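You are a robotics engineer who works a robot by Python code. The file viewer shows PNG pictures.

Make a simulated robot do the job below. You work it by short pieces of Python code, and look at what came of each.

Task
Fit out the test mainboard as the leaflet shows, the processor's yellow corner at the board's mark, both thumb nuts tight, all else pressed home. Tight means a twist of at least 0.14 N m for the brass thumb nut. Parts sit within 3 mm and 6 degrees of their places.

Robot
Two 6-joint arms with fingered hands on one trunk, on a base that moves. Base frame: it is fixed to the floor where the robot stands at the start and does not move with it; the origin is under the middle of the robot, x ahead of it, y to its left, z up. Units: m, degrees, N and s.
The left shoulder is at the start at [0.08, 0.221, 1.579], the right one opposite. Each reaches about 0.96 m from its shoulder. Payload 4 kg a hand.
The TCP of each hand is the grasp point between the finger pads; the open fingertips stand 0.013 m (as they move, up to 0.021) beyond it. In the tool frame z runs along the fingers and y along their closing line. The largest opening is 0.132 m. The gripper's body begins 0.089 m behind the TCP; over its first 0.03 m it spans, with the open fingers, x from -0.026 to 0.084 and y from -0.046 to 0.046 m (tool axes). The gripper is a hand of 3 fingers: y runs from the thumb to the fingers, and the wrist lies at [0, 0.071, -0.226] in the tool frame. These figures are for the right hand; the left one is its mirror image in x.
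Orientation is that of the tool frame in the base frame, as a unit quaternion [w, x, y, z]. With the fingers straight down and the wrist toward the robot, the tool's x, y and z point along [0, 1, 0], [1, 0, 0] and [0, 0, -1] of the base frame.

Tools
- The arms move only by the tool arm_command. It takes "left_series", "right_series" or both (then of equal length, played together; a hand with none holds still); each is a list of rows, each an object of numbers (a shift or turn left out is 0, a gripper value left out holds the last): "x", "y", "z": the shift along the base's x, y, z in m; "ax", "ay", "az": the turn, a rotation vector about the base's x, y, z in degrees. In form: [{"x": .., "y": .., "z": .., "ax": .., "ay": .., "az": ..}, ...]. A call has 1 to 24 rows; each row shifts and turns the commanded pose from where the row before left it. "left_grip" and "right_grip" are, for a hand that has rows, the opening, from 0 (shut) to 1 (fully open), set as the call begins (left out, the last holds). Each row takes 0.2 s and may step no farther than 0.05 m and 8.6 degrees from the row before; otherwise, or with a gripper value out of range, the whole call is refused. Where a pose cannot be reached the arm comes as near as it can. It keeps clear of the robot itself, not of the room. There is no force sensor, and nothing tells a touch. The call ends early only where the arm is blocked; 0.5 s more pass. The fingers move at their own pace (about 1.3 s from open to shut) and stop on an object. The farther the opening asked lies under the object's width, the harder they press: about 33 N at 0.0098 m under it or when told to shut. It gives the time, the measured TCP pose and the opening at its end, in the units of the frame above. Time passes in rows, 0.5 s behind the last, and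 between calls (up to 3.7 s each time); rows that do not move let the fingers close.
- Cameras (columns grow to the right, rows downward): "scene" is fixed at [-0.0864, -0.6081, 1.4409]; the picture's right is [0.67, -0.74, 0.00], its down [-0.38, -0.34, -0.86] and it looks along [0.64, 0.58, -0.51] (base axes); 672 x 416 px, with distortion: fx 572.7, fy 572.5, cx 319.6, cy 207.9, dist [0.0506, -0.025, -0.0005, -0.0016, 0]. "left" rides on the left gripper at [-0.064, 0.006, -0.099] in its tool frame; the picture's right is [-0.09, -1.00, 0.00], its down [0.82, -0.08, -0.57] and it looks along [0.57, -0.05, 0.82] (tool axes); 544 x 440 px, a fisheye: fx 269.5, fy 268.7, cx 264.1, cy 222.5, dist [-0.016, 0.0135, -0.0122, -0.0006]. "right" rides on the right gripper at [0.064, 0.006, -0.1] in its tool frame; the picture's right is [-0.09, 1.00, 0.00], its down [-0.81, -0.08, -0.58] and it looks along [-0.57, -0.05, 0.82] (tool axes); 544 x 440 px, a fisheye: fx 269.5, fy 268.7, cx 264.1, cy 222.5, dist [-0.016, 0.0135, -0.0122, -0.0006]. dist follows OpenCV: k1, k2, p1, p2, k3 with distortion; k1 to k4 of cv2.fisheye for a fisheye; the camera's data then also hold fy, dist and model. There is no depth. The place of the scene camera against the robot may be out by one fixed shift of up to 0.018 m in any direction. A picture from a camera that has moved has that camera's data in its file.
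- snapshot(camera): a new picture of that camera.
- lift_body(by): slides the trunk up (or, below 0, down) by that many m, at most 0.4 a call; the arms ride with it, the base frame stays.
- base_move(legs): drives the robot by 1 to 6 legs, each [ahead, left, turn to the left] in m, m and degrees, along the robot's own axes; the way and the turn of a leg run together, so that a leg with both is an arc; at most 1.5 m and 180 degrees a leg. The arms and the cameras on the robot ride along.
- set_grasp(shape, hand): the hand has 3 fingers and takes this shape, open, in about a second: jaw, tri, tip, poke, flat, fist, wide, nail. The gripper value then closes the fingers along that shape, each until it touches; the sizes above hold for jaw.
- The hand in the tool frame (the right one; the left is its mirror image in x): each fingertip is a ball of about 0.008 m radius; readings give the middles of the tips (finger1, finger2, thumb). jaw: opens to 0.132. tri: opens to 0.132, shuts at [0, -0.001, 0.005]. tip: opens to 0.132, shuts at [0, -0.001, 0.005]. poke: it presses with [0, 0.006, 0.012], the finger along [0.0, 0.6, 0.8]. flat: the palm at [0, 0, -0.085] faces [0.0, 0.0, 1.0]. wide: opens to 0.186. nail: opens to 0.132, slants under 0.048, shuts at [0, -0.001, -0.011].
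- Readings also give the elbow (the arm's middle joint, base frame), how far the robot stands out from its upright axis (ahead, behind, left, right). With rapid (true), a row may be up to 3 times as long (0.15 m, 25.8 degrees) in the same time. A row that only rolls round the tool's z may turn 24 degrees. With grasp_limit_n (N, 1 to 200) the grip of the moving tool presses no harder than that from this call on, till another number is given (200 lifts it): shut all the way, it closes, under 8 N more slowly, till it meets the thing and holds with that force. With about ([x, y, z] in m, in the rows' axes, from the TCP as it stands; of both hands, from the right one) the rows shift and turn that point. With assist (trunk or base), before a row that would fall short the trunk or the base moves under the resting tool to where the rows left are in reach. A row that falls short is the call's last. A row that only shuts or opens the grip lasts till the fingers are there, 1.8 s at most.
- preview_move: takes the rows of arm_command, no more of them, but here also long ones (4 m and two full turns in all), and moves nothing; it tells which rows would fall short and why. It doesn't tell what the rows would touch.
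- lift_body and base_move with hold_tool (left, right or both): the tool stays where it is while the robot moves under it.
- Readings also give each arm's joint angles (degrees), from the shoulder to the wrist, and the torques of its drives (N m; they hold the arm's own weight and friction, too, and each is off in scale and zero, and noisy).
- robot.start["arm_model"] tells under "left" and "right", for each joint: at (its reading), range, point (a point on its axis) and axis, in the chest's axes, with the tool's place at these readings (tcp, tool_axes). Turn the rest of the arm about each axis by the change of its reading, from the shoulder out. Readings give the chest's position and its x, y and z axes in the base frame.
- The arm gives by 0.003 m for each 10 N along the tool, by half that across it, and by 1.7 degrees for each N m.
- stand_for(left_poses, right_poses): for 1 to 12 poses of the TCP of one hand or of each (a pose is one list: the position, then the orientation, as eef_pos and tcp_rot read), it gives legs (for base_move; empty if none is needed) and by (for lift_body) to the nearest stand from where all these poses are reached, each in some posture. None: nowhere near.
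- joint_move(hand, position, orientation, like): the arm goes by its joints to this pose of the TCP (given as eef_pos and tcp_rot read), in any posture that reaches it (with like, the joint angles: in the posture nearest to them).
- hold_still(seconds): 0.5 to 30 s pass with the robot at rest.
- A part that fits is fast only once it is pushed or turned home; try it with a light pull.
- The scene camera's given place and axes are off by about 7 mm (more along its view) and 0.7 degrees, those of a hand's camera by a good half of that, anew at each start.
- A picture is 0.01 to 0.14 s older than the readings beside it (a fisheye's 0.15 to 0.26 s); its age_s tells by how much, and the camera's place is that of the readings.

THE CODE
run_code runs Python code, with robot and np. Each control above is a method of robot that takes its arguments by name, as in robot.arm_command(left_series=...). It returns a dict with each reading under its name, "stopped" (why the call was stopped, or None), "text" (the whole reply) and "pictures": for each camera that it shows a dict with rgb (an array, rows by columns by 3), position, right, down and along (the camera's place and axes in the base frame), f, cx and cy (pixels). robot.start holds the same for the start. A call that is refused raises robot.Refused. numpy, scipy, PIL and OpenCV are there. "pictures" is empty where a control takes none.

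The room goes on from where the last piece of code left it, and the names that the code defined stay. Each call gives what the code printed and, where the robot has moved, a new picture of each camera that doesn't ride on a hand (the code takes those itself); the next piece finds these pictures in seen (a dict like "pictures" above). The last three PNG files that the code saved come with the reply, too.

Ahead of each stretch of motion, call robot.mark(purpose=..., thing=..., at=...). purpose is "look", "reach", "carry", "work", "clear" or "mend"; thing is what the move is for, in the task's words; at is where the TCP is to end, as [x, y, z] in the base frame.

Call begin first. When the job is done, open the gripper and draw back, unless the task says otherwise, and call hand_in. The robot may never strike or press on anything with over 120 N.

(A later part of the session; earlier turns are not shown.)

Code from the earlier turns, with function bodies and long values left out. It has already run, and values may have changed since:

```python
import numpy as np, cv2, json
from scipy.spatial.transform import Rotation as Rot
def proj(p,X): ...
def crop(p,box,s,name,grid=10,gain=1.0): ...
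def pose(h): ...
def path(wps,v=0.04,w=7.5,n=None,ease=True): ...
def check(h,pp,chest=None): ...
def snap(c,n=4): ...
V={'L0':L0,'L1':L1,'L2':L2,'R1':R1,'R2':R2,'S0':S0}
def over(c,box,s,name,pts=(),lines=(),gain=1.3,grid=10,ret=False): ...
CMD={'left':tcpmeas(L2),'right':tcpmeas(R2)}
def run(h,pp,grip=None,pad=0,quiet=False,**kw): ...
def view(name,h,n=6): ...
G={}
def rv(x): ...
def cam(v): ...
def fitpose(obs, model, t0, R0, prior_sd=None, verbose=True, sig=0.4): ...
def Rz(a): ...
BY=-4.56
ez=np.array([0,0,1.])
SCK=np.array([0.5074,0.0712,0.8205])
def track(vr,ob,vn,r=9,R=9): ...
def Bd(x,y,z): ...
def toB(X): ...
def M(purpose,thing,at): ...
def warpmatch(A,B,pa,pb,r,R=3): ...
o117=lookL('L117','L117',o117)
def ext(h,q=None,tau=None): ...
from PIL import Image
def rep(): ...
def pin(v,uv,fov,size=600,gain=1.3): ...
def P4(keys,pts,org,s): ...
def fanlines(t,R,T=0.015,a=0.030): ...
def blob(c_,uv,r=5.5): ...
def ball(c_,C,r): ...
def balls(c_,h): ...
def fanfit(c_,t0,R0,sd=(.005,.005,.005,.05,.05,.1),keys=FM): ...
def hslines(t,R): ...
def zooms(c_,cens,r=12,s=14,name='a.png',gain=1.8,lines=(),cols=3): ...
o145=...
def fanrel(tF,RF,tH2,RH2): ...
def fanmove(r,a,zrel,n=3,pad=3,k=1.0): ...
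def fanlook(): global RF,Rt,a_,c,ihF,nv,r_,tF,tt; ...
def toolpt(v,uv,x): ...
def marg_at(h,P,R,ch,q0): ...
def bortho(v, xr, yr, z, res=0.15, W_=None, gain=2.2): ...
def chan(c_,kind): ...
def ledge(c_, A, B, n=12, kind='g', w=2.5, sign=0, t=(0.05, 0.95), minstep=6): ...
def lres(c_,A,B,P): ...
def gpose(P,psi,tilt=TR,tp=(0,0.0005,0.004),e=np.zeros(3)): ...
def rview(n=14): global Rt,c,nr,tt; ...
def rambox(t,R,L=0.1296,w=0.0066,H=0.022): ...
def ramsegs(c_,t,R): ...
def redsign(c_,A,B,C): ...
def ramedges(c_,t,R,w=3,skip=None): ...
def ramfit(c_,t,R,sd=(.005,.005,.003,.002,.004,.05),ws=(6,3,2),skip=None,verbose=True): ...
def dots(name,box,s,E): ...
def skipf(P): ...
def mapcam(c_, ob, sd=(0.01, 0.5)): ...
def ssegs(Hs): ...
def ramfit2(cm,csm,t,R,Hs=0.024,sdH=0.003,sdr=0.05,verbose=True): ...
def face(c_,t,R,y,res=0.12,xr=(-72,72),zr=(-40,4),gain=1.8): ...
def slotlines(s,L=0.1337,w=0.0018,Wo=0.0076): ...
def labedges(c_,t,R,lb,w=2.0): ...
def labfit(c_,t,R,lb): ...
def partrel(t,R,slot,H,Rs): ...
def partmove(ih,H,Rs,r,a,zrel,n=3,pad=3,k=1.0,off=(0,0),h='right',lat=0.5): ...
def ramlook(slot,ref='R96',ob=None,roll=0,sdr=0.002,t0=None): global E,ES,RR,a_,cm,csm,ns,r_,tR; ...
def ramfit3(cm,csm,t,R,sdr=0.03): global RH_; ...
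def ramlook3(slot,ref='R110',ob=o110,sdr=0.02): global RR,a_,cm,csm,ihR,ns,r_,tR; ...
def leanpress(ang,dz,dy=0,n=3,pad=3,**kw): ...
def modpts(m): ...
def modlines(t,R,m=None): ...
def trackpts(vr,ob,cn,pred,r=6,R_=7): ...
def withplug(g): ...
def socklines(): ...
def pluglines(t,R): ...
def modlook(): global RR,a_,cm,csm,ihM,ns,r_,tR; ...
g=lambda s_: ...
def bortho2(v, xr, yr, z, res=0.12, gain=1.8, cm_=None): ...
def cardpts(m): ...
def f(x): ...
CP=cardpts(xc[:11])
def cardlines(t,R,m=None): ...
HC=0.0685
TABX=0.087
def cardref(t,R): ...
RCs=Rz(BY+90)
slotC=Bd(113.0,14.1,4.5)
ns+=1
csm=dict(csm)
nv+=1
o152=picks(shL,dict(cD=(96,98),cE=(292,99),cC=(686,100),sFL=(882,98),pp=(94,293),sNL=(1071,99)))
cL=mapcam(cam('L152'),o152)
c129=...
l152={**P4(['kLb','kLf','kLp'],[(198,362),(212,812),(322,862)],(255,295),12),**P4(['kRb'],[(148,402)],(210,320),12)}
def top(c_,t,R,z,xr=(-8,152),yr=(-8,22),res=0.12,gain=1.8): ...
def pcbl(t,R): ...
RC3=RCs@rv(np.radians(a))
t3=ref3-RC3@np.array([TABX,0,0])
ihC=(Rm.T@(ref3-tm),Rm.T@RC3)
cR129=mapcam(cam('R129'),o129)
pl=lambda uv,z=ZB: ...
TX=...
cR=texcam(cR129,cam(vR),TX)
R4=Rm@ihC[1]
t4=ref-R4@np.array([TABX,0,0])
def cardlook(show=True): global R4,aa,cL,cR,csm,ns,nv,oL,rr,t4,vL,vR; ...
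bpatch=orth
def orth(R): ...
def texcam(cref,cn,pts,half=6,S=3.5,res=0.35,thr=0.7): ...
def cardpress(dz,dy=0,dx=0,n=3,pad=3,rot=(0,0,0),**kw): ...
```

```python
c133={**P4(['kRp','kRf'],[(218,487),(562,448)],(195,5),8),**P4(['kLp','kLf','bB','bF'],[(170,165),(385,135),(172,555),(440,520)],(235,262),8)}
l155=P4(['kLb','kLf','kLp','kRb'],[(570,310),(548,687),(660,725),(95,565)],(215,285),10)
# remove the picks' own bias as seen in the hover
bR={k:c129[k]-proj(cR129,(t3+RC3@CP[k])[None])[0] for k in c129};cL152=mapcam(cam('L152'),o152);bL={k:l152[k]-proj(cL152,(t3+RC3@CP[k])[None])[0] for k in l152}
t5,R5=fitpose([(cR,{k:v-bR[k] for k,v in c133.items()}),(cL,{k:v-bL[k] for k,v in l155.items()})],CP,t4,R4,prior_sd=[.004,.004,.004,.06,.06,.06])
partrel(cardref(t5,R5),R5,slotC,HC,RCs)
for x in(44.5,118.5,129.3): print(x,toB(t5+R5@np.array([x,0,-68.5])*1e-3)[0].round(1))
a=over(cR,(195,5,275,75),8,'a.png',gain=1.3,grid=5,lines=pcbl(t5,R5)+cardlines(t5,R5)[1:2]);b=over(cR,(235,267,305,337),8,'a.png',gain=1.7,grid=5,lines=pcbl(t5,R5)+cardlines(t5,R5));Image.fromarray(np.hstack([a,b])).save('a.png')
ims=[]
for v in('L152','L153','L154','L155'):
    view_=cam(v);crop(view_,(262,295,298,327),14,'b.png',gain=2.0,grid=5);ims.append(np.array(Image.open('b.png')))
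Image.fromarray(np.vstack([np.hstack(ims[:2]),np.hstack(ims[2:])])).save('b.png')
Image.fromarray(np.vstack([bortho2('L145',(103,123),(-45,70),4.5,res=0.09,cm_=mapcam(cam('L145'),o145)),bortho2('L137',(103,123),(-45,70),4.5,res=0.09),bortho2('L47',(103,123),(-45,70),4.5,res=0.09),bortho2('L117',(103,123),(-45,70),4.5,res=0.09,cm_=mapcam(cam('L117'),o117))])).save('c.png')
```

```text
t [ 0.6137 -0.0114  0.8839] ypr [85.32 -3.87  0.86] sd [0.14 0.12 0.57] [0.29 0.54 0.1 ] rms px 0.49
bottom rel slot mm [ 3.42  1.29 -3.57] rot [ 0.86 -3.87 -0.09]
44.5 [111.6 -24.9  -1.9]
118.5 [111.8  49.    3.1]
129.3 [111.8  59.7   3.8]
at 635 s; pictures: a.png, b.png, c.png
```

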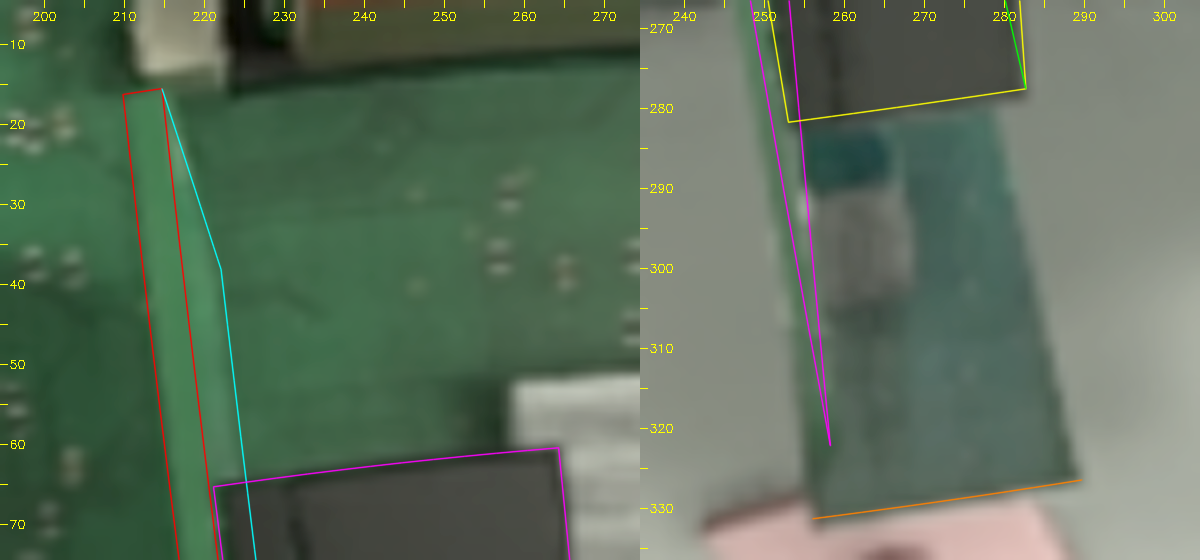

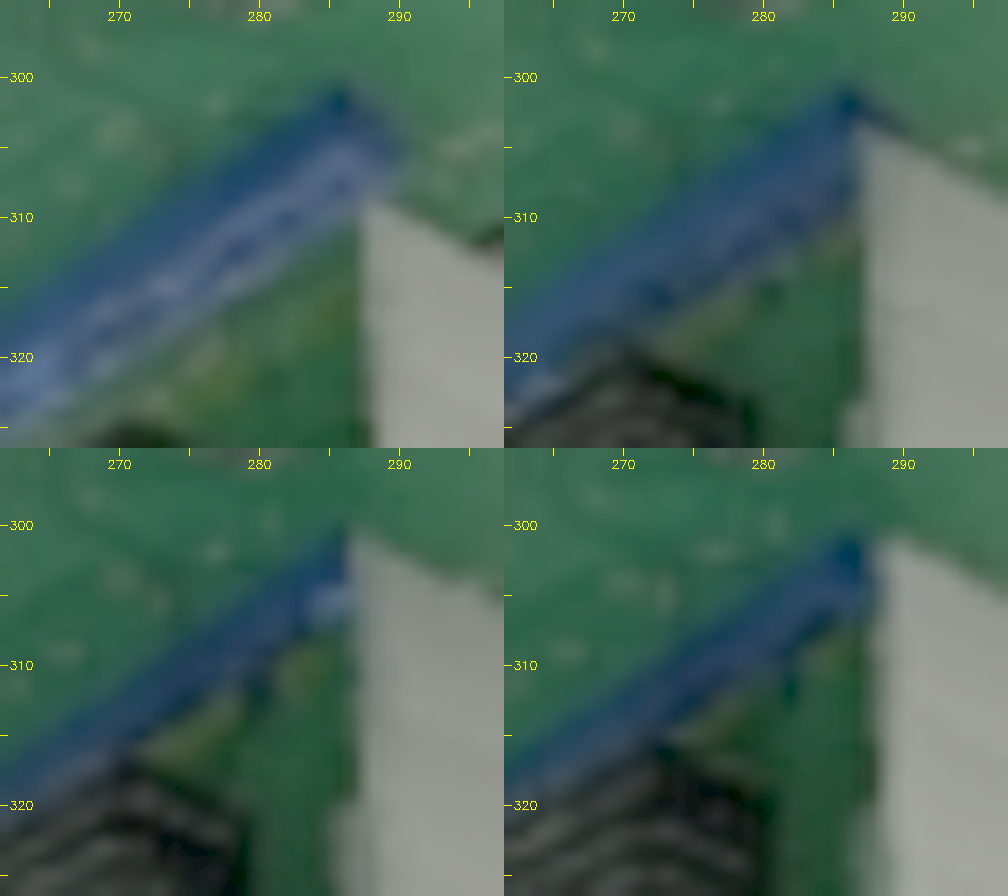

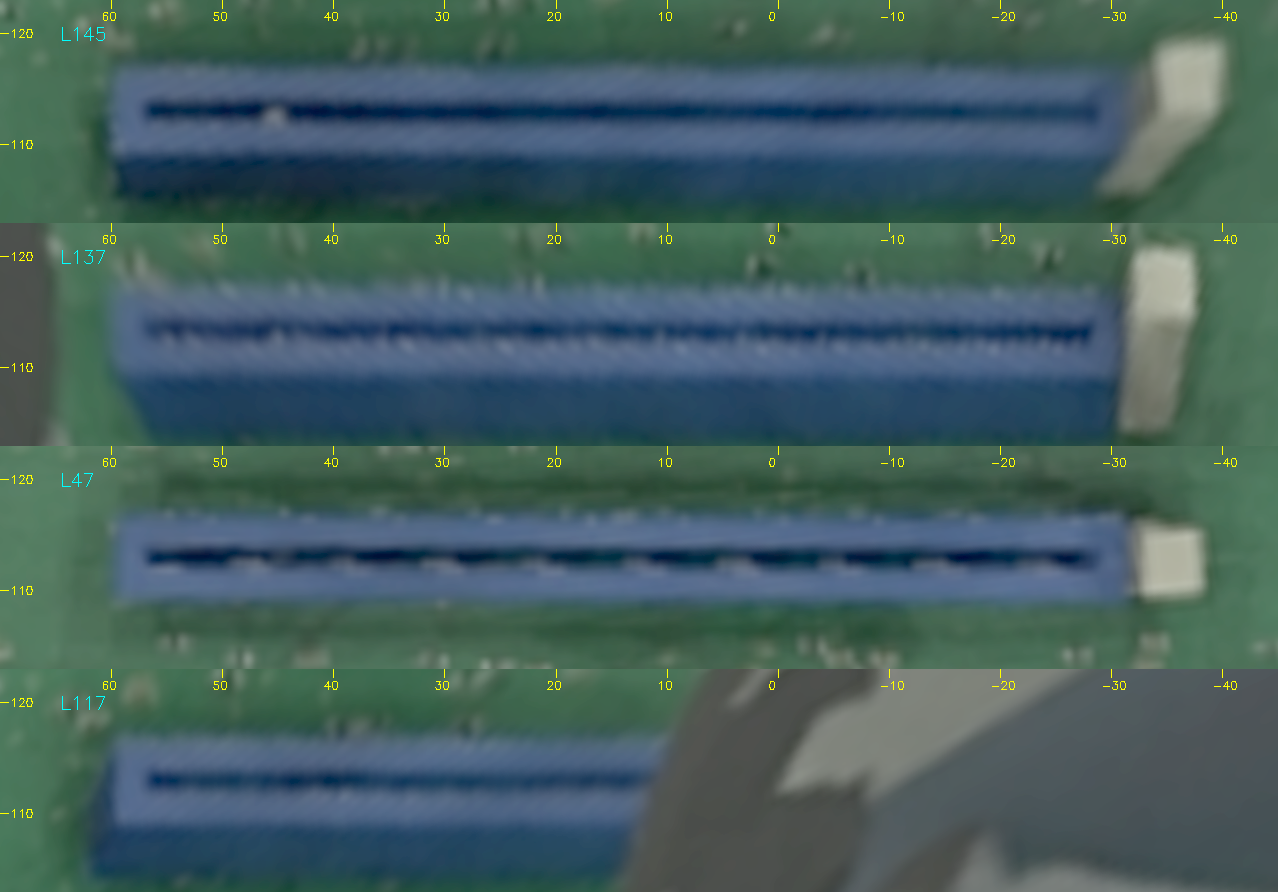

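```python
M('mend','graphics card',pose('right')[0]+ez*0.004)
p,R=CMD['right'];ex=RCs[:,0]
run('right',[(p,R),(p+ez*0.0025,R),(p+ez*0.004-ex*0.0008,R),(p+ez*0.004-ex*0.0016,R)],pad=3)
cardlook()
```

```text
right t636.2 at [0.6135 0.0691 0.8834] err mm [ 3.1 -0.2 -1.5] deg [ 0.05 -0.21  0.03] w 0.0141 q [-43.6, 8.6, 0.0, 70.6, -28.3, -58.4, -121.8] tau [-0.94, 8.76, -2.07, 9.29, -0.17, 0.23, 0.28] stopped None
R134 [[0.0116, 0.0146, 0.005], [-0.0115, 0.0142, 0.0035], [0.0011, -0.0128, 0.0032]]
R134 10 0.1 L156 5 S93
if not slipped: bottom rel slot mm [-0.92  1.17 -1.44] rot [ 0.06 -0.43  0.3 ]
{'cRt': [-0.2, -0.6], 'kRp': [-1.7, -0.4], 'kRf': [-2.1, -0.6], 'kLp': [-0.9, 1.8], 'kLf': [-0.6, 1.4]}
ext [-1.2  -0.83  1.68  0.16 -0.03  0.09] true-CMD [ 2.8 -0.3 -1.3]
at 636 s; pictures: scene, a.png, b.png, c.png
```

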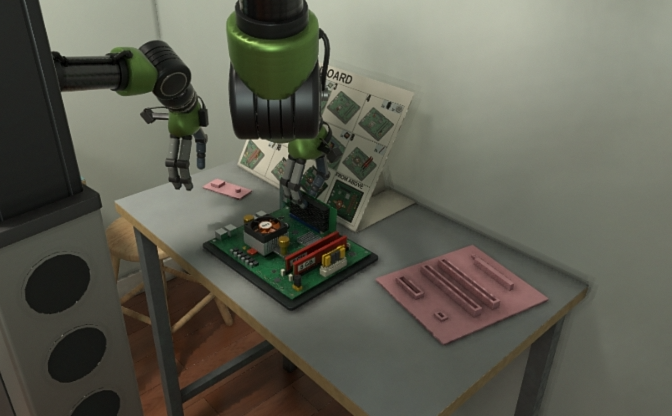

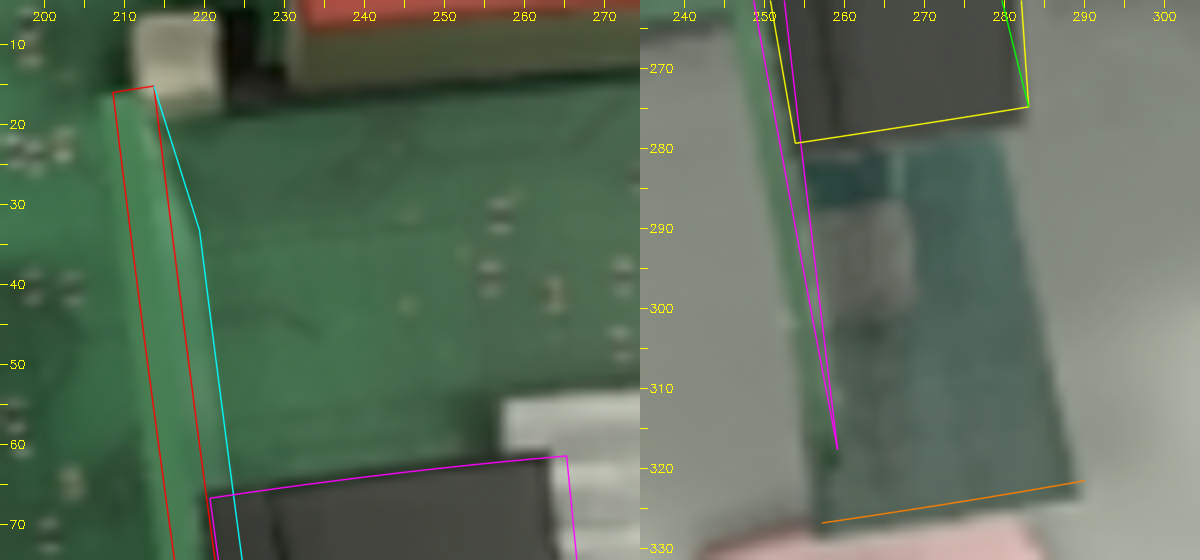

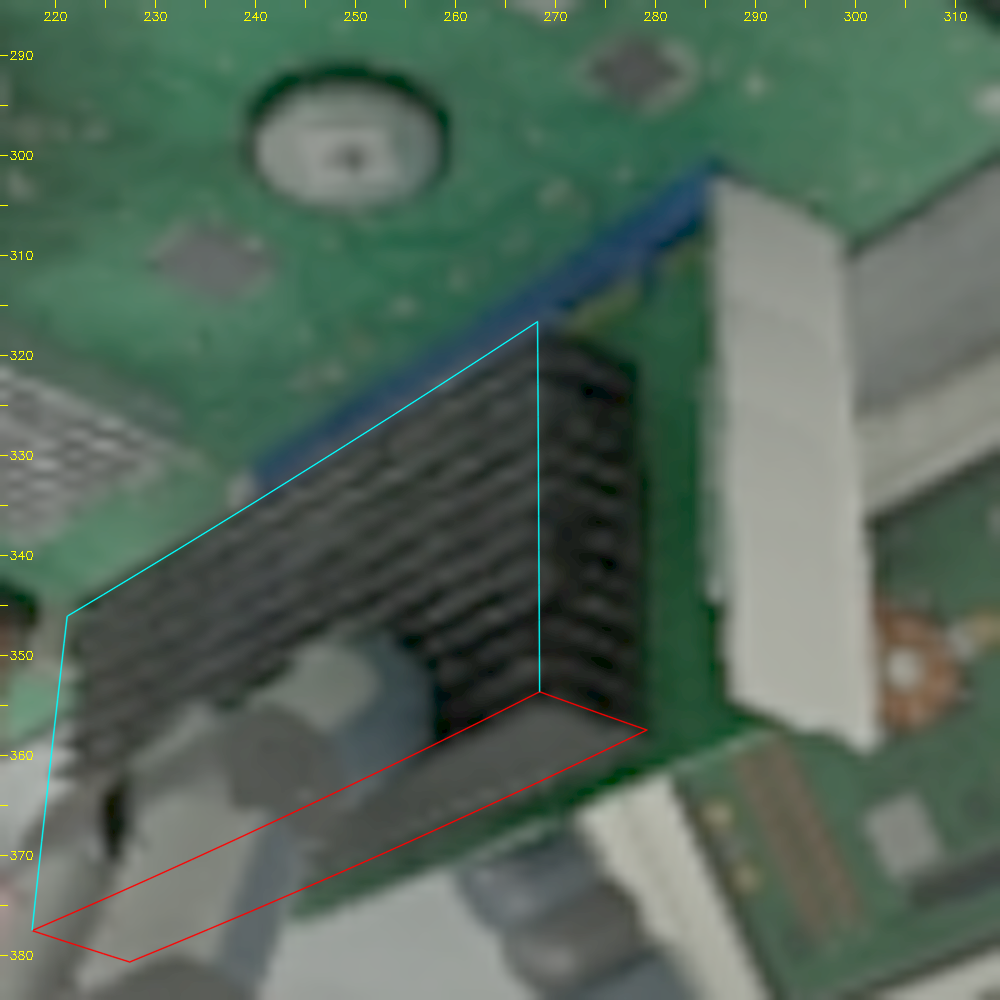

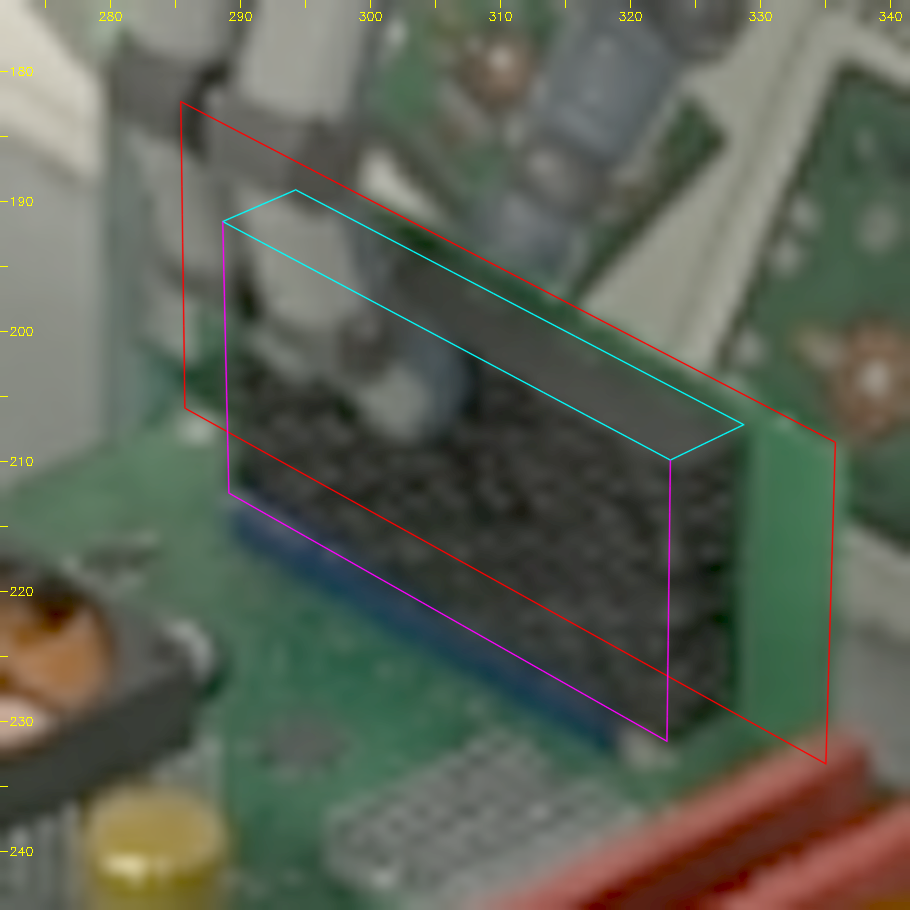

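```python
def cardfit(cp,lp):
    global t5,R5
    t5,R5=fitpose([(cR,{k:v-bR[k] for k,v in cp.items()}),(cL,{k:v-bL[k] for k,v in lp.items()})],CP,t4,R4,prior_sd=[.004,.004,.004,.06,.06,.06])
    r_,a_=partrel(cardref(t5,R5),R5,slotC,HC,RCs)
    for x in(44.5,118.5,129.3): print(x,toB(t5+R5@np.array([x,0,-68.5])*1e-3)[0].round(1))
    return r_,a_
c134={**P4(['kRp','kRf'],[(200,490),(548,452)],(195,5),8),**P4(['kLp','kLf','bB','bF'],[(175,150),(387,122),(175,535),(440,497)],(235,262),8)}
l156=P4(['kLb','kLf','kLp','kRb'],[(540,325),(528,705),(640,735),(75,605)],(215,285),10)
cardfit(c134,l156)
ims=[]
for v in('L153','L154','L155','L156'):
    view_=cam(v);crop(view_,(262,295,298,327),14,'b.png',gain=2.0,grid=5);ims.append(np.array(Image.open('b.png')))
Image.fromarray(np.vstack([np.hstack(ims[:2]),np.hstack(ims[2:])])).save('b.png')
Image.fromarray(np.vstack([face(cL152,t3,RC3,0.8,res=0.06,xr=(90,150),zr=(-80,-55),gain=2.0),face(cL,t5,R5,0.8,res=0.06,xr=(90,150),zr=(-80,-55),gain=2.0)])).save('a.png')
```

```text
t [ 0.6143 -0.0123  0.8899] ypr [85.97 -1.6   1.7 ] sd [0.15 0.13 0.73] [0.34 0.49 0.1 ] rms px 0.60
bottom rel slot mm [-0.02  2.61 -1.13] rot [ 1.71 -1.59  0.56]
44.5 [110.8 -28.4   2.2]
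118.5 [110.1  45.6   4.2]
129.3 [110.   56.4   4.5]
at 636 s; pictures: b.png, a.png
```

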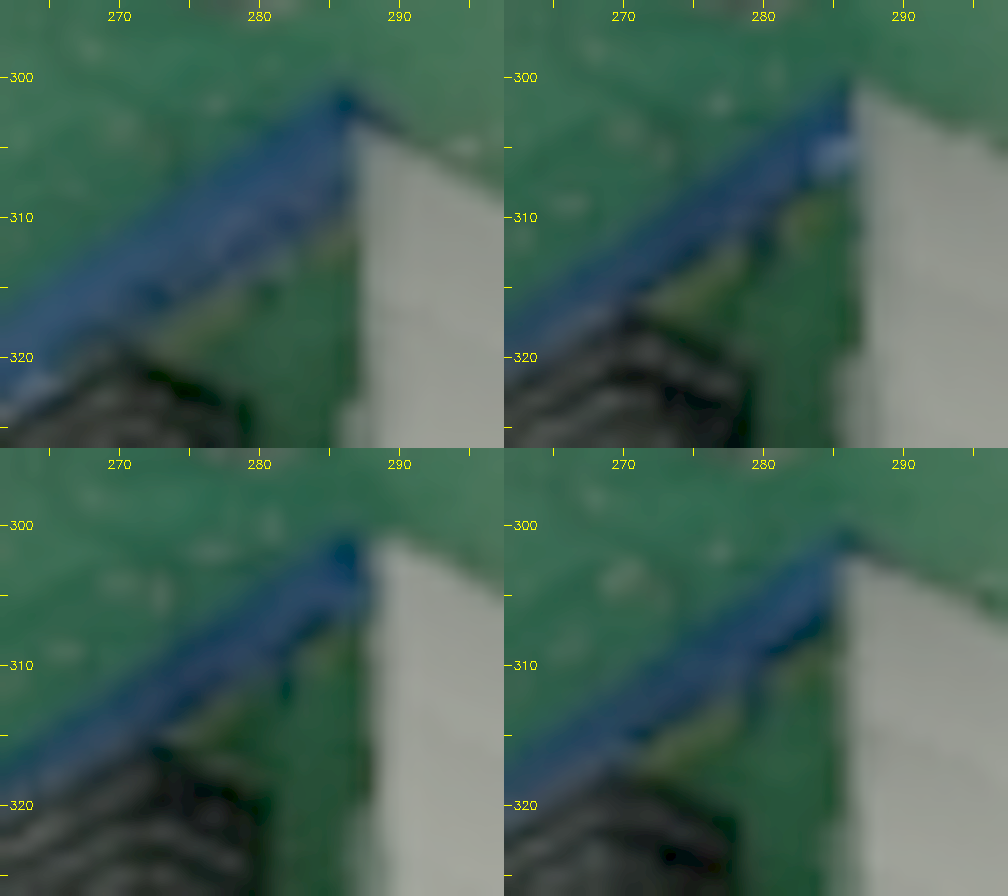

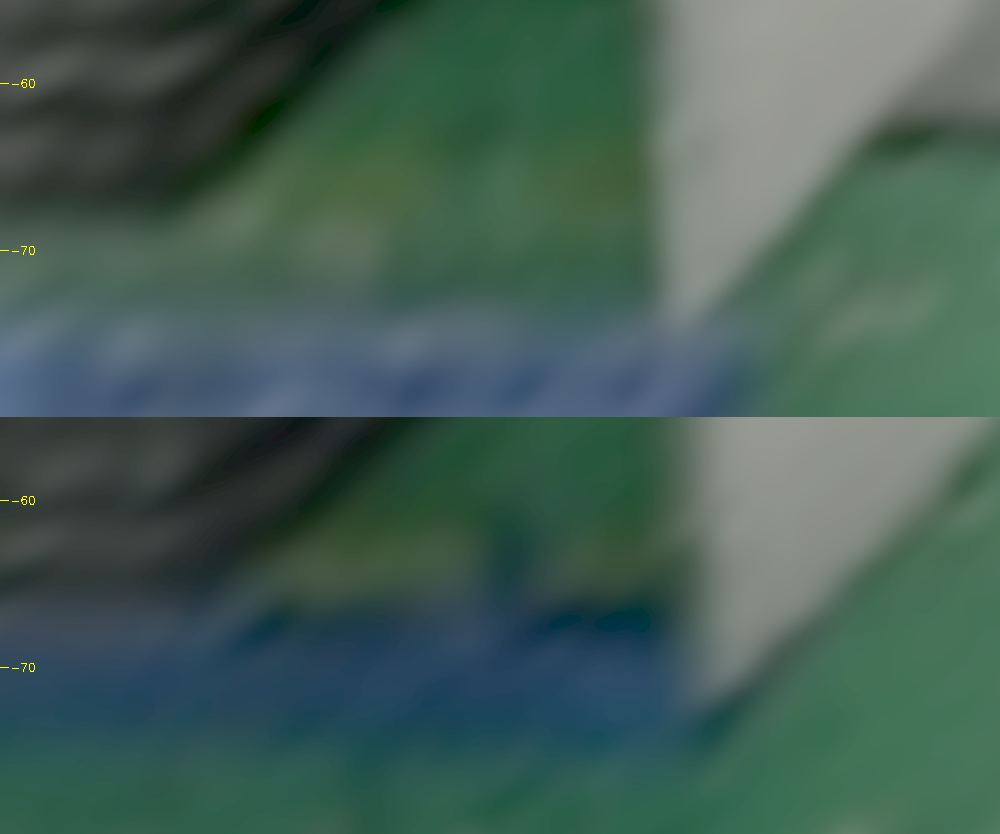

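```python
def bface(c_,xb,yr=(25,68),zr=(-4,22),res=0.045,gain=1.8,sat=2.0):
    ys=np.arange(yr[0],yr[1],res);zs=np.arange(zr[1],zr[0],-res);Y,Z=np.meshgrid(ys,zs);P=SCK+(np.c_[np.full(Y.size,xb),Y.ravel(),Z.ravel()]*1e-3)@Rz(BY).T
    m=proj(c_,P).reshape(*Y.shape,2).astype(np.float32);im=cv2.remap(c_['rgb'],m[...,0],m[...,1],cv2.INTER_LANCZOS4).astype(float)
    im=255*(im/255.)**(1/gain);g_=im.mean(2,keepdims=True);im=np.ascontiguousarray(((g_-90)*1.8+110+(im-g_)*sat).clip(0,255).astype(np.uint8))
    for y in(45.3,57.0): u=int((y-yr[0])/res);cv2.line(im,(u,0),(u,im.shape[0]),(255,0,0),1)
    for z in(4.5,): u=int((zr[1]-z)/res);cv2.line(im,(0,u),(im.shape[1],u),(255,255,0),1)
    return im
ims=[]
for v in('L152','L153','L154','L155','L156'):
    ob=track('L152',{k:v_ for k,v_ in o152.items() if k!='pp'},v,r=6,R=4);print(v,len(ob));ims.append(bface(cL152 if len(ob)<4 else mapcam(cam(v),ob),112.2,res=0.08))
ims.append(bface(mapcam(cam('L145'),o145),113,res=0.08))
Image.fromarray(np.vstack([np.hstack(ims[i:i+2]) for i in(0,2,4)])).save('a.png')
```

```text
L152 5
L153 5
L154 5
L155 3
L156 5
at 636 s; pictures: a.png
```

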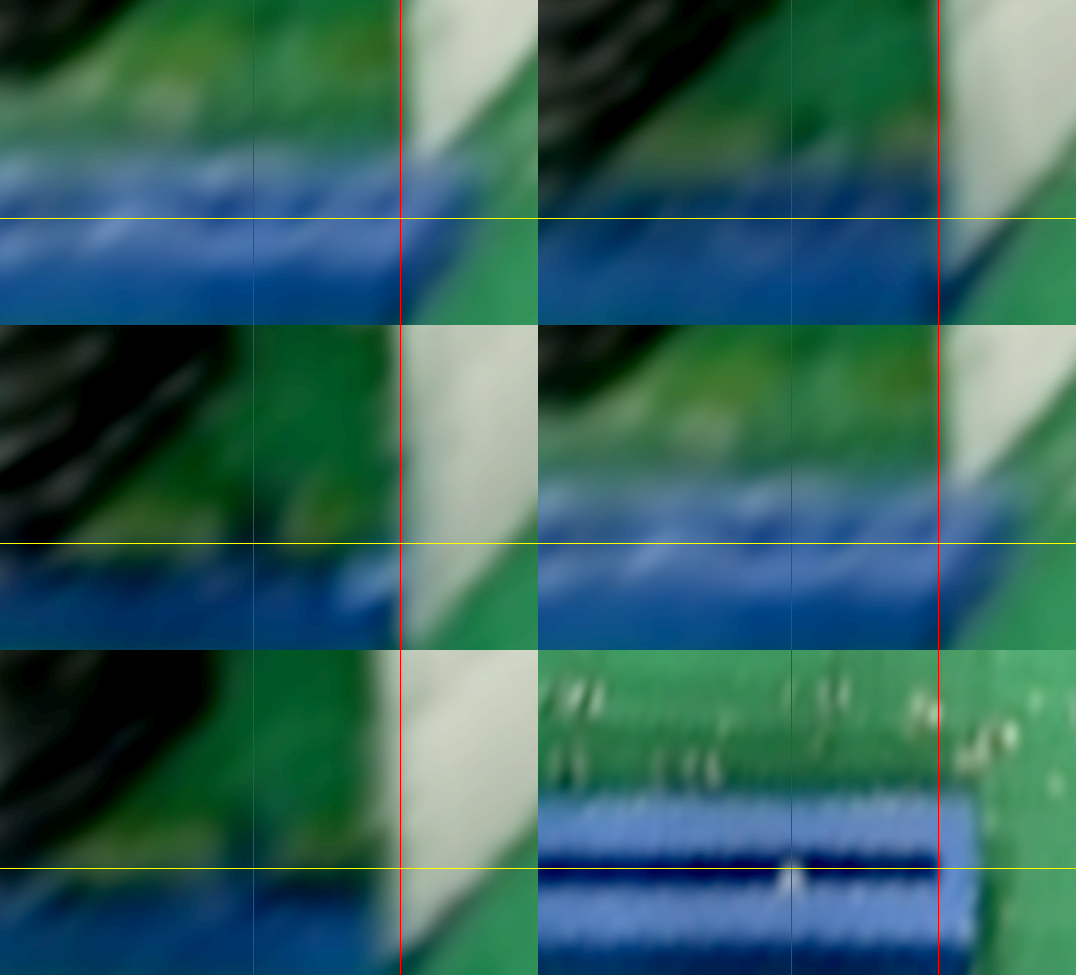

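```python
M('work','graphics card',pose('right')[0]-ez*0.004)
p,R=CMD['right'];ex=RCs[:,0];ey=RCs[:,1];piv=p+R@np.array([0,0,0.0042])
def st(dx,dy,dz,yaw): Q=Rz(yaw);return (piv+Q@(p-piv)+(ex*dx+ey*dy+ez*dz)*1e-3,Q@R)
run('right',[(p,R),st(-0.2,-0.3,-0.8,-0.25),st(-0.5,-0.5,-1.6,-0.4),st(-0.5,-0.5,-3.0,-0.4),st(-0.5,-0.5,-4.5,-0.4)],pad=3)
cardlook()
```

```text
right t637.7 at [0.6155 0.0683 0.8816] err mm [ 4.7 -0.4  1.2] deg [-0.05  0.19 -0.05] w 0.0145 q [-43.5, 9.2, 0.0, 69.5, -28.5, -58.4, -121.3] tau [-1.23, 7.58, -2.34, 6.84, 0.02, 0.21, 0.27] stopped None
R135 [[0.0118, 0.014, 0.0043], [-0.0115, 0.0142, 0.0035], [0.0011, -0.0128, 0.0032]]
R135 12 0.5 L157 3 S94
if not slipped: bottom rel slot mm [-1.5   0.27 -3.12] rot [ 0.2  -0.28 -0.2 ]
{'cRt': [-0.1, 0.2], 'kRp': [-1.3, -0.4], 'kRf': [-1.4, -0.4], 'kLp': [-2.8, -5.0], 'kLf': [-0.5, 2.5]}
ext [-0.03  0.65 -4.93 -0.05  0.1   0.11] true-CMD [ 3.3 -0.2  1.5]
at 638 s; pictures: scene, a.png, b.png, c.png
```

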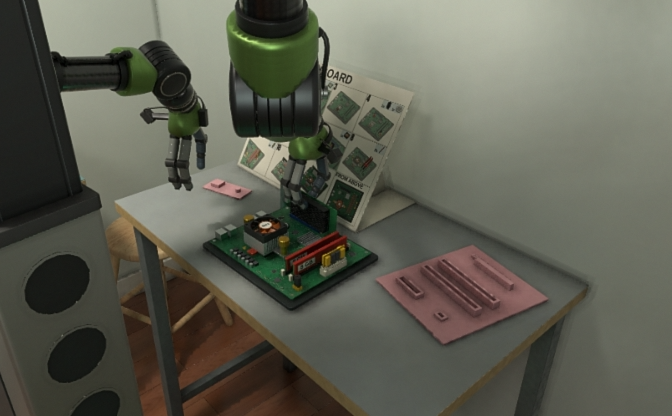

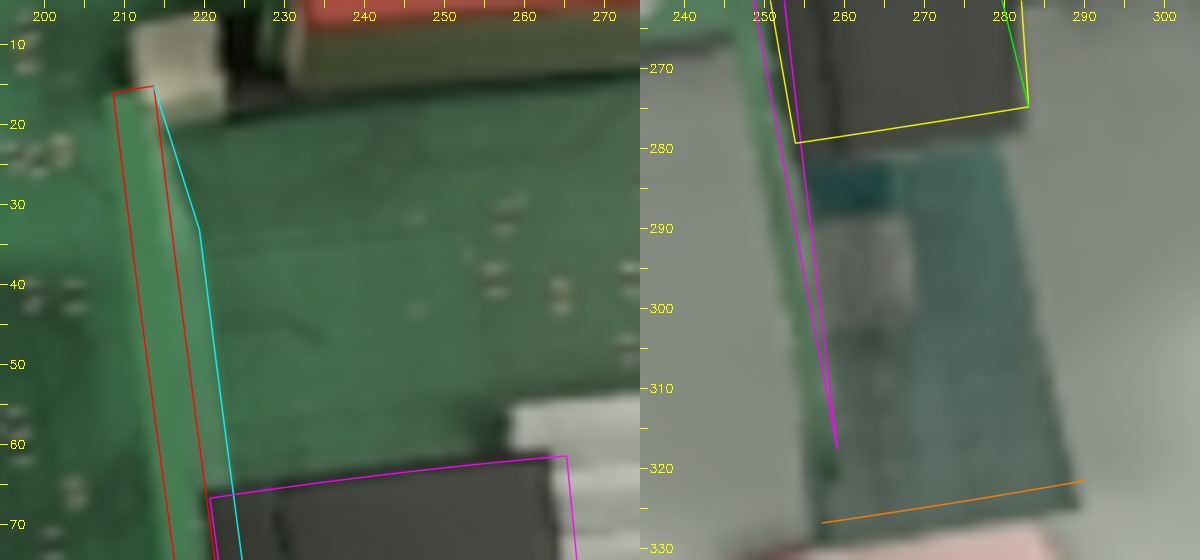

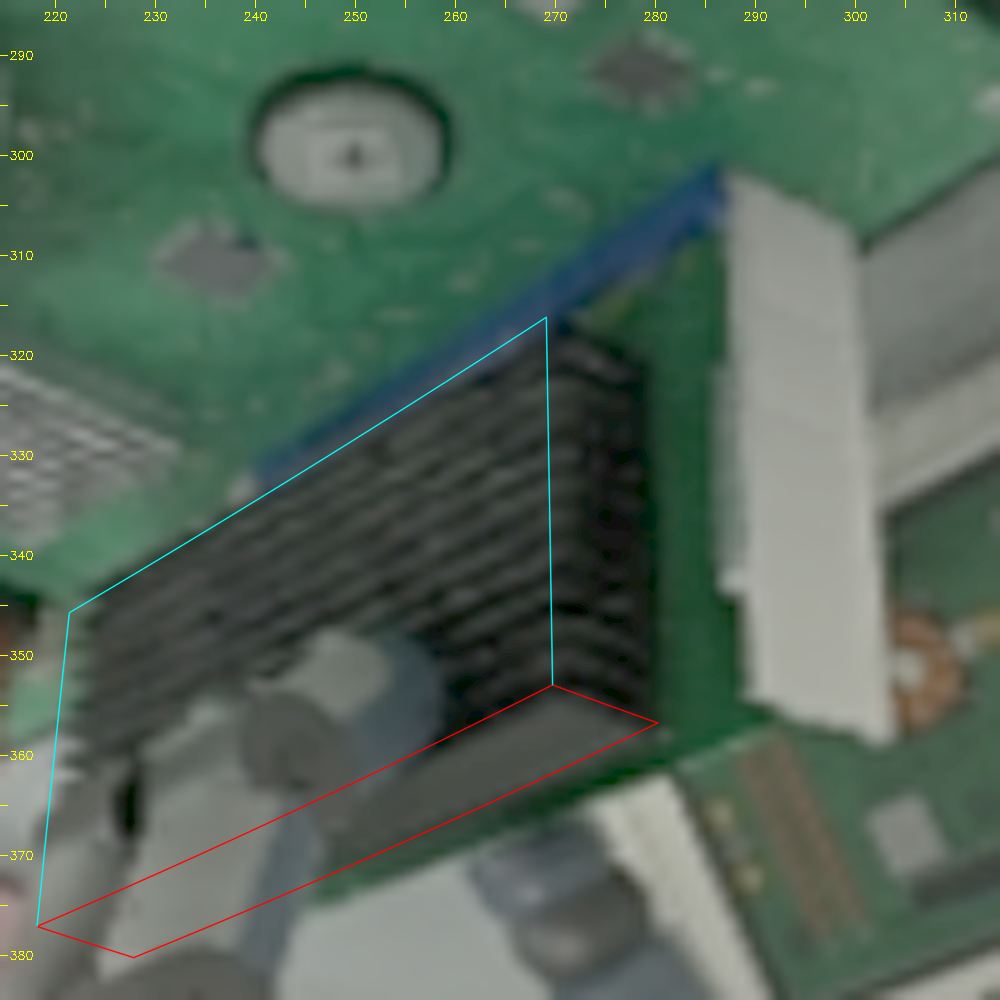

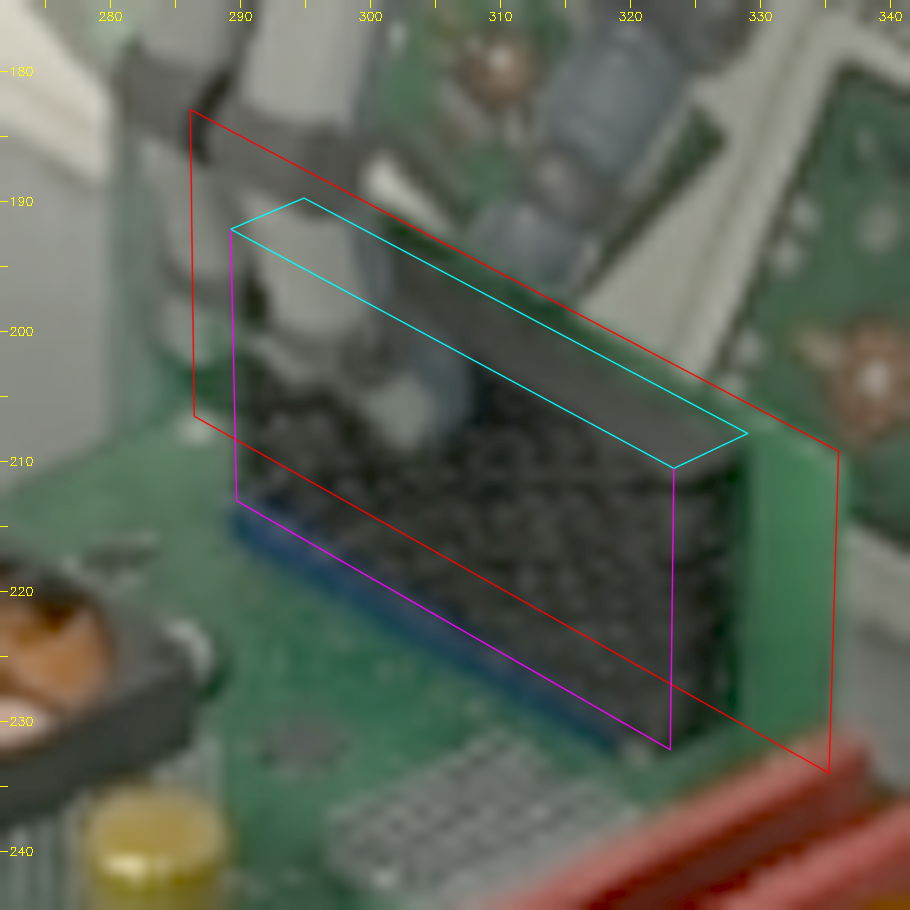

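```python
c135={**P4(['kRp','kRf'],[(202,490),(552,452)],(195,5),8),**P4(['kLp','kLf','bB','bF'],[(173,160),(386,131),(175,542),(440,508)],(235,262),8)}
l157=P4(['kLb','kLf','kLp','kRb'],[(562,318),(548,697),(658,735),(88,592)],(215,285),10)
cardfit(c135,l157)
def Lcam(v):
    # the left hand stands still: only its small drift is taken out
    A=V['L152']['rgb'].astype(np.float32).mean(2);B=V[v]['rgb'].astype(np.float32).mean(2);d=[]
    for uv,r in[((250,296),(14,10)),((300,275),(16,14)),((255,265),(14,12))]:
        q,cc=warpmatch(A,B,np.array(uv,float),np.array(uv,float),r);d.append(q-uv)
    d=np.median(d,0);c_=dict(cL152);c_['rgb']=cv2.warpAffine(V[v]['rgb'],np.float32([[1,0,-d[0]],[0,1,-d[1]]]),(544,440),flags=cv2.INTER_LANCZOS4);return c_,d
view('L%d'%nv,'left',60);vL='L%d'%nv;nv+=1
ims=[]
for v in('L153','L154','L155','L156','L157',vL):
    c_,d=Lcam(v);print(v,d.round(2));ims.append(bface(c_,112.0,res=0.08))
Image.fromarray(np.vstack([np.hstack(ims[i:i+2]) for i in(0,2,4)])).save('a.png')
```

```text
t [ 0.6143 -0.0127  0.8873] ypr [85.25 -2.31  1.16] sd [0.15 0.11 0.62] [0.31 0.73 0.11] rms px 0.52
bottom rel slot mm [ 0.42  0.84 -2.63] rot [ 1.16 -2.31 -0.17]
44.5 [112.  -27.9   0.2]
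118.5 [112.3  46.    3.1]
129.3 [112.3  56.8   3.6]
L153 [-0.01 -0.  ]
L154 [0.12 0.03]
L155 [ 0.16 -0.24]
L156 [-0.08 -0.06]
L157 [ 0.35 -0.08]
L158 [ 0.34 -0.09]
at 638 s; pictures: a.png
```

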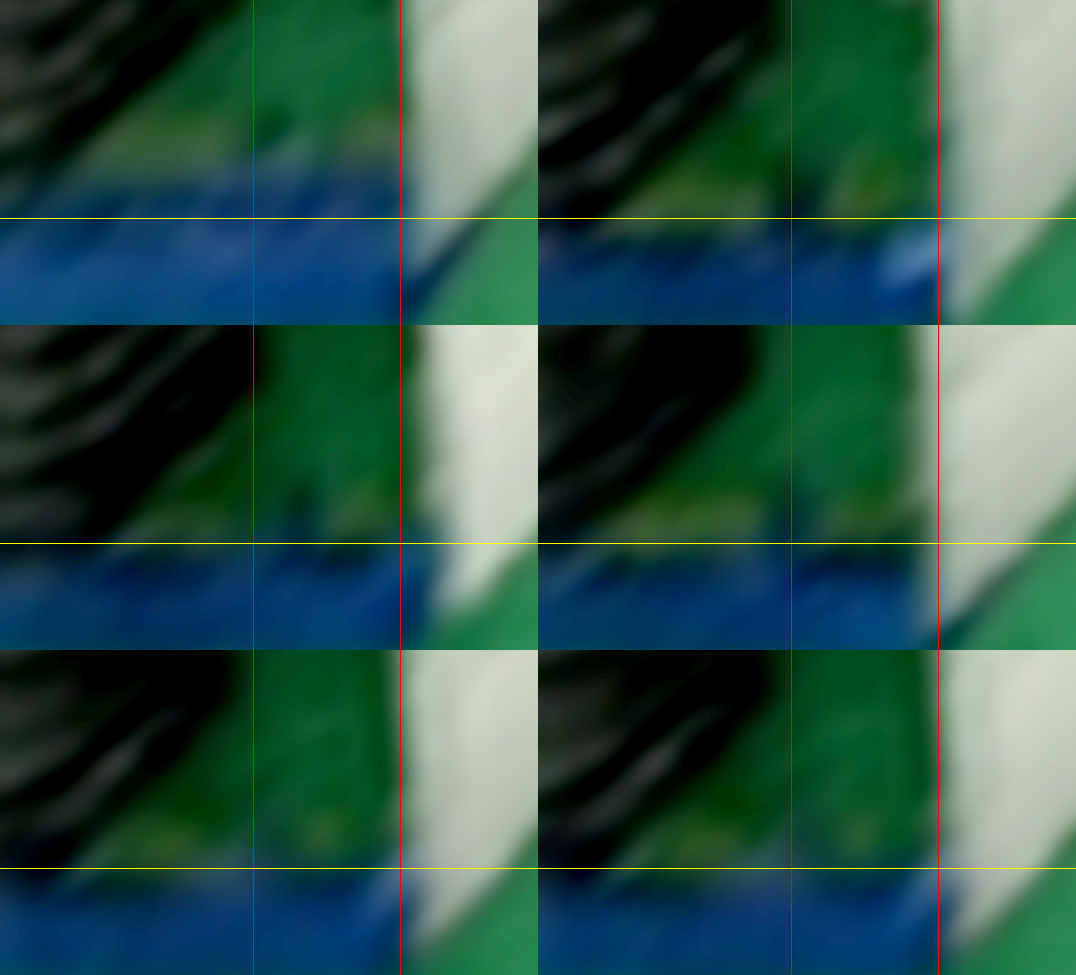

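```python
M('work','graphics card',pose('right')[0]-ez*0.003)
cardpress(-0.0042,dy=-0.0004,dx=0.0014,rot=(0,2.2,0),n=4)
cardlook()
```

```text
right t639.3 at [0.6143 0.0675 0.8797] err mm [ 2.9 -2.7  3.5] deg [ 0.19 -0.06 -0.02] w 0.0148 q [-44.3, 10.4, 0.0, 67.4, -30.2, -59.4, -120.6] tau [-2.55, 7.35, -2.08, 6.18, 1.2, 1.68, 0.89] stopped None
R136 [[0.0113, 0.0137, 0.0058], [-0.0115, 0.0142, 0.0035], [0.0011, -0.0128, 0.0032]]
R136 10 0.2 L159 4 S95
if not slipped: bottom rel slot mm [-4.61  0.05 -5.59] rot [ 0.06  1.78 -0.16]
{'cRt': [1.1, 3.9], 'kRp': [-0.3, -1.7], 'kLp': [-0.8, 3.5], 'kLf': [0.5, 5.2]}
ext [  1.92   6.48 -13.67   0.22   0.14   0.22] true-CMD [ 2.8 -2.7  3.4]
at 639 s; pictures: scene, a.png, b.png, c.png
```

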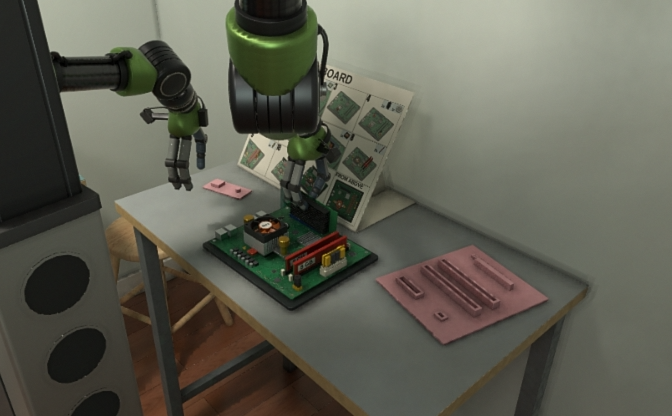

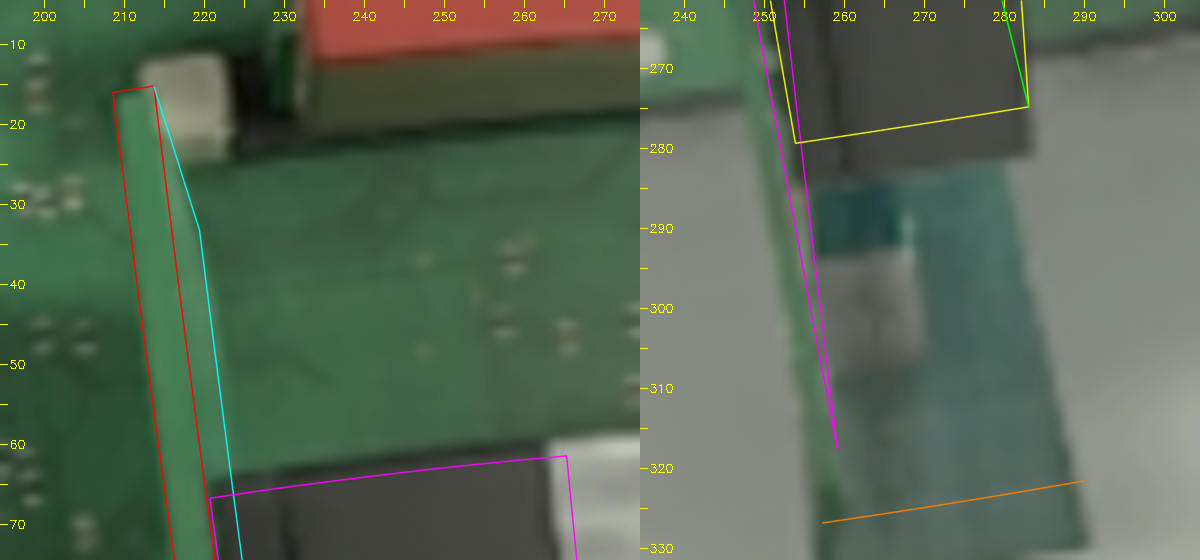

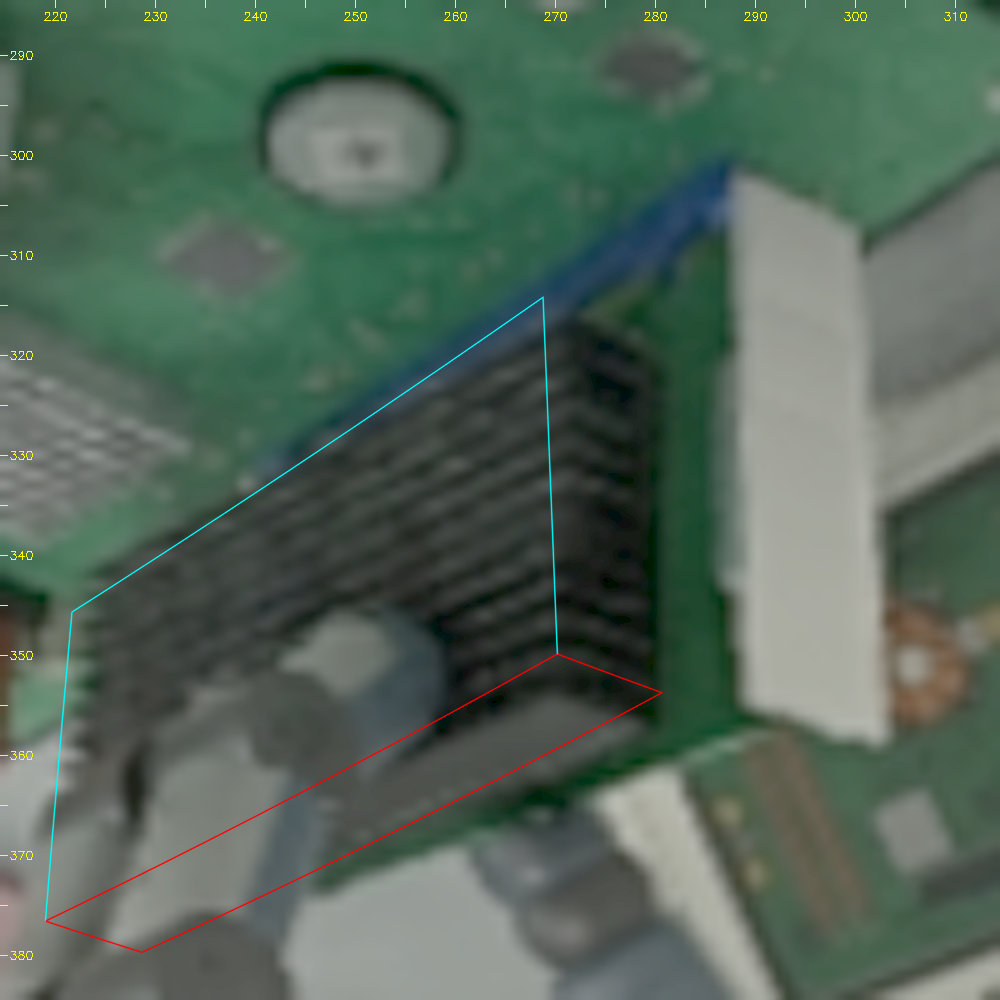

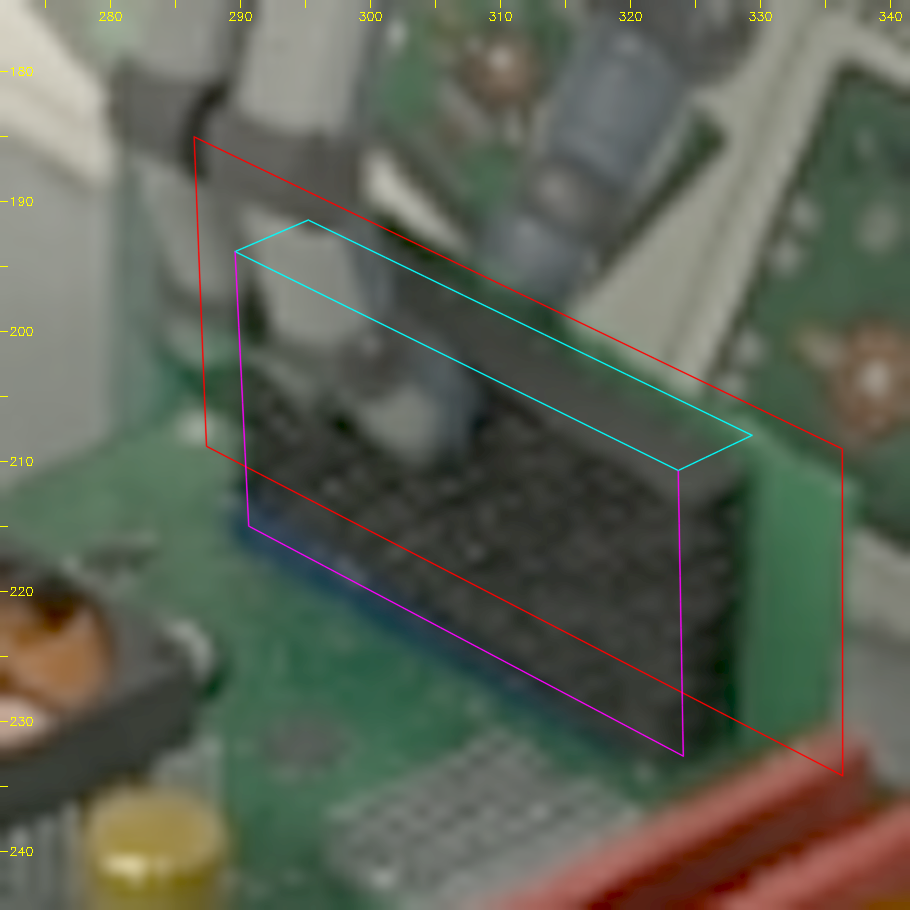

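```python
M('mend','graphics card',pose('right')[0]+ez*0.003)
pc,Rc=CMD['right'];tg=st(-2.8,-0.5,-1.0,-0.4)
pp=path([(pc,Rc),st(-1.2,-0.6,-2.0,-0.4),tg],n=4) if False else None
def mix(a,b,u): return (a[0]+(b[0]-a[0])*u,rv(Rot.from_matrix(b[1]@a[1].T).as_rotvec()*u)@a[1])
m1=st(-1.2,-0.6,-2.0,-0.4)
run('right',[(pc,Rc),mix((pc,Rc),m1,0.5),m1,mix(m1,tg,0.6),tg],pad=3)
cardlook()
```

```text
right t640.8 at [0.6145 0.0665 0.883 ] err mm [ 3.9  0.1 -0.9] deg [ 0.03  0.11 -0.06] w 0.0139 q [-43.3, 8.8, 0.0, 70.0, -28.4, -58.2, -121.6] tau [-0.57, 8.77, -1.84, 9.86, -0.9, -0.59, 0.16] stopped None
R137 [[0.0121, 0.0126, 0.0036], [-0.012, 0.0128, 0.0042], [-0.0006, -0.0147, 0.0029]]
R137 9 0.4 L160 4 S96
if not slipped: bottom rel slot mm [-3.05 -0.58 -3.73] rot [ 0.21 -0.27 -0.1 ]
{'cRt': [1.8, 0.8], 'kRp': [-2.5, -0.3], 'kLp': [-1.9, 3.7], 'kLf': [-1.2, 3.0]}
ext [-2.93 -3.76  6.54 -0.04 -0.27 -0.16] true-CMD [ 4.2  0.5 -2.6]
at 641 s; pictures: scene, a.png, b.png, c.png
```

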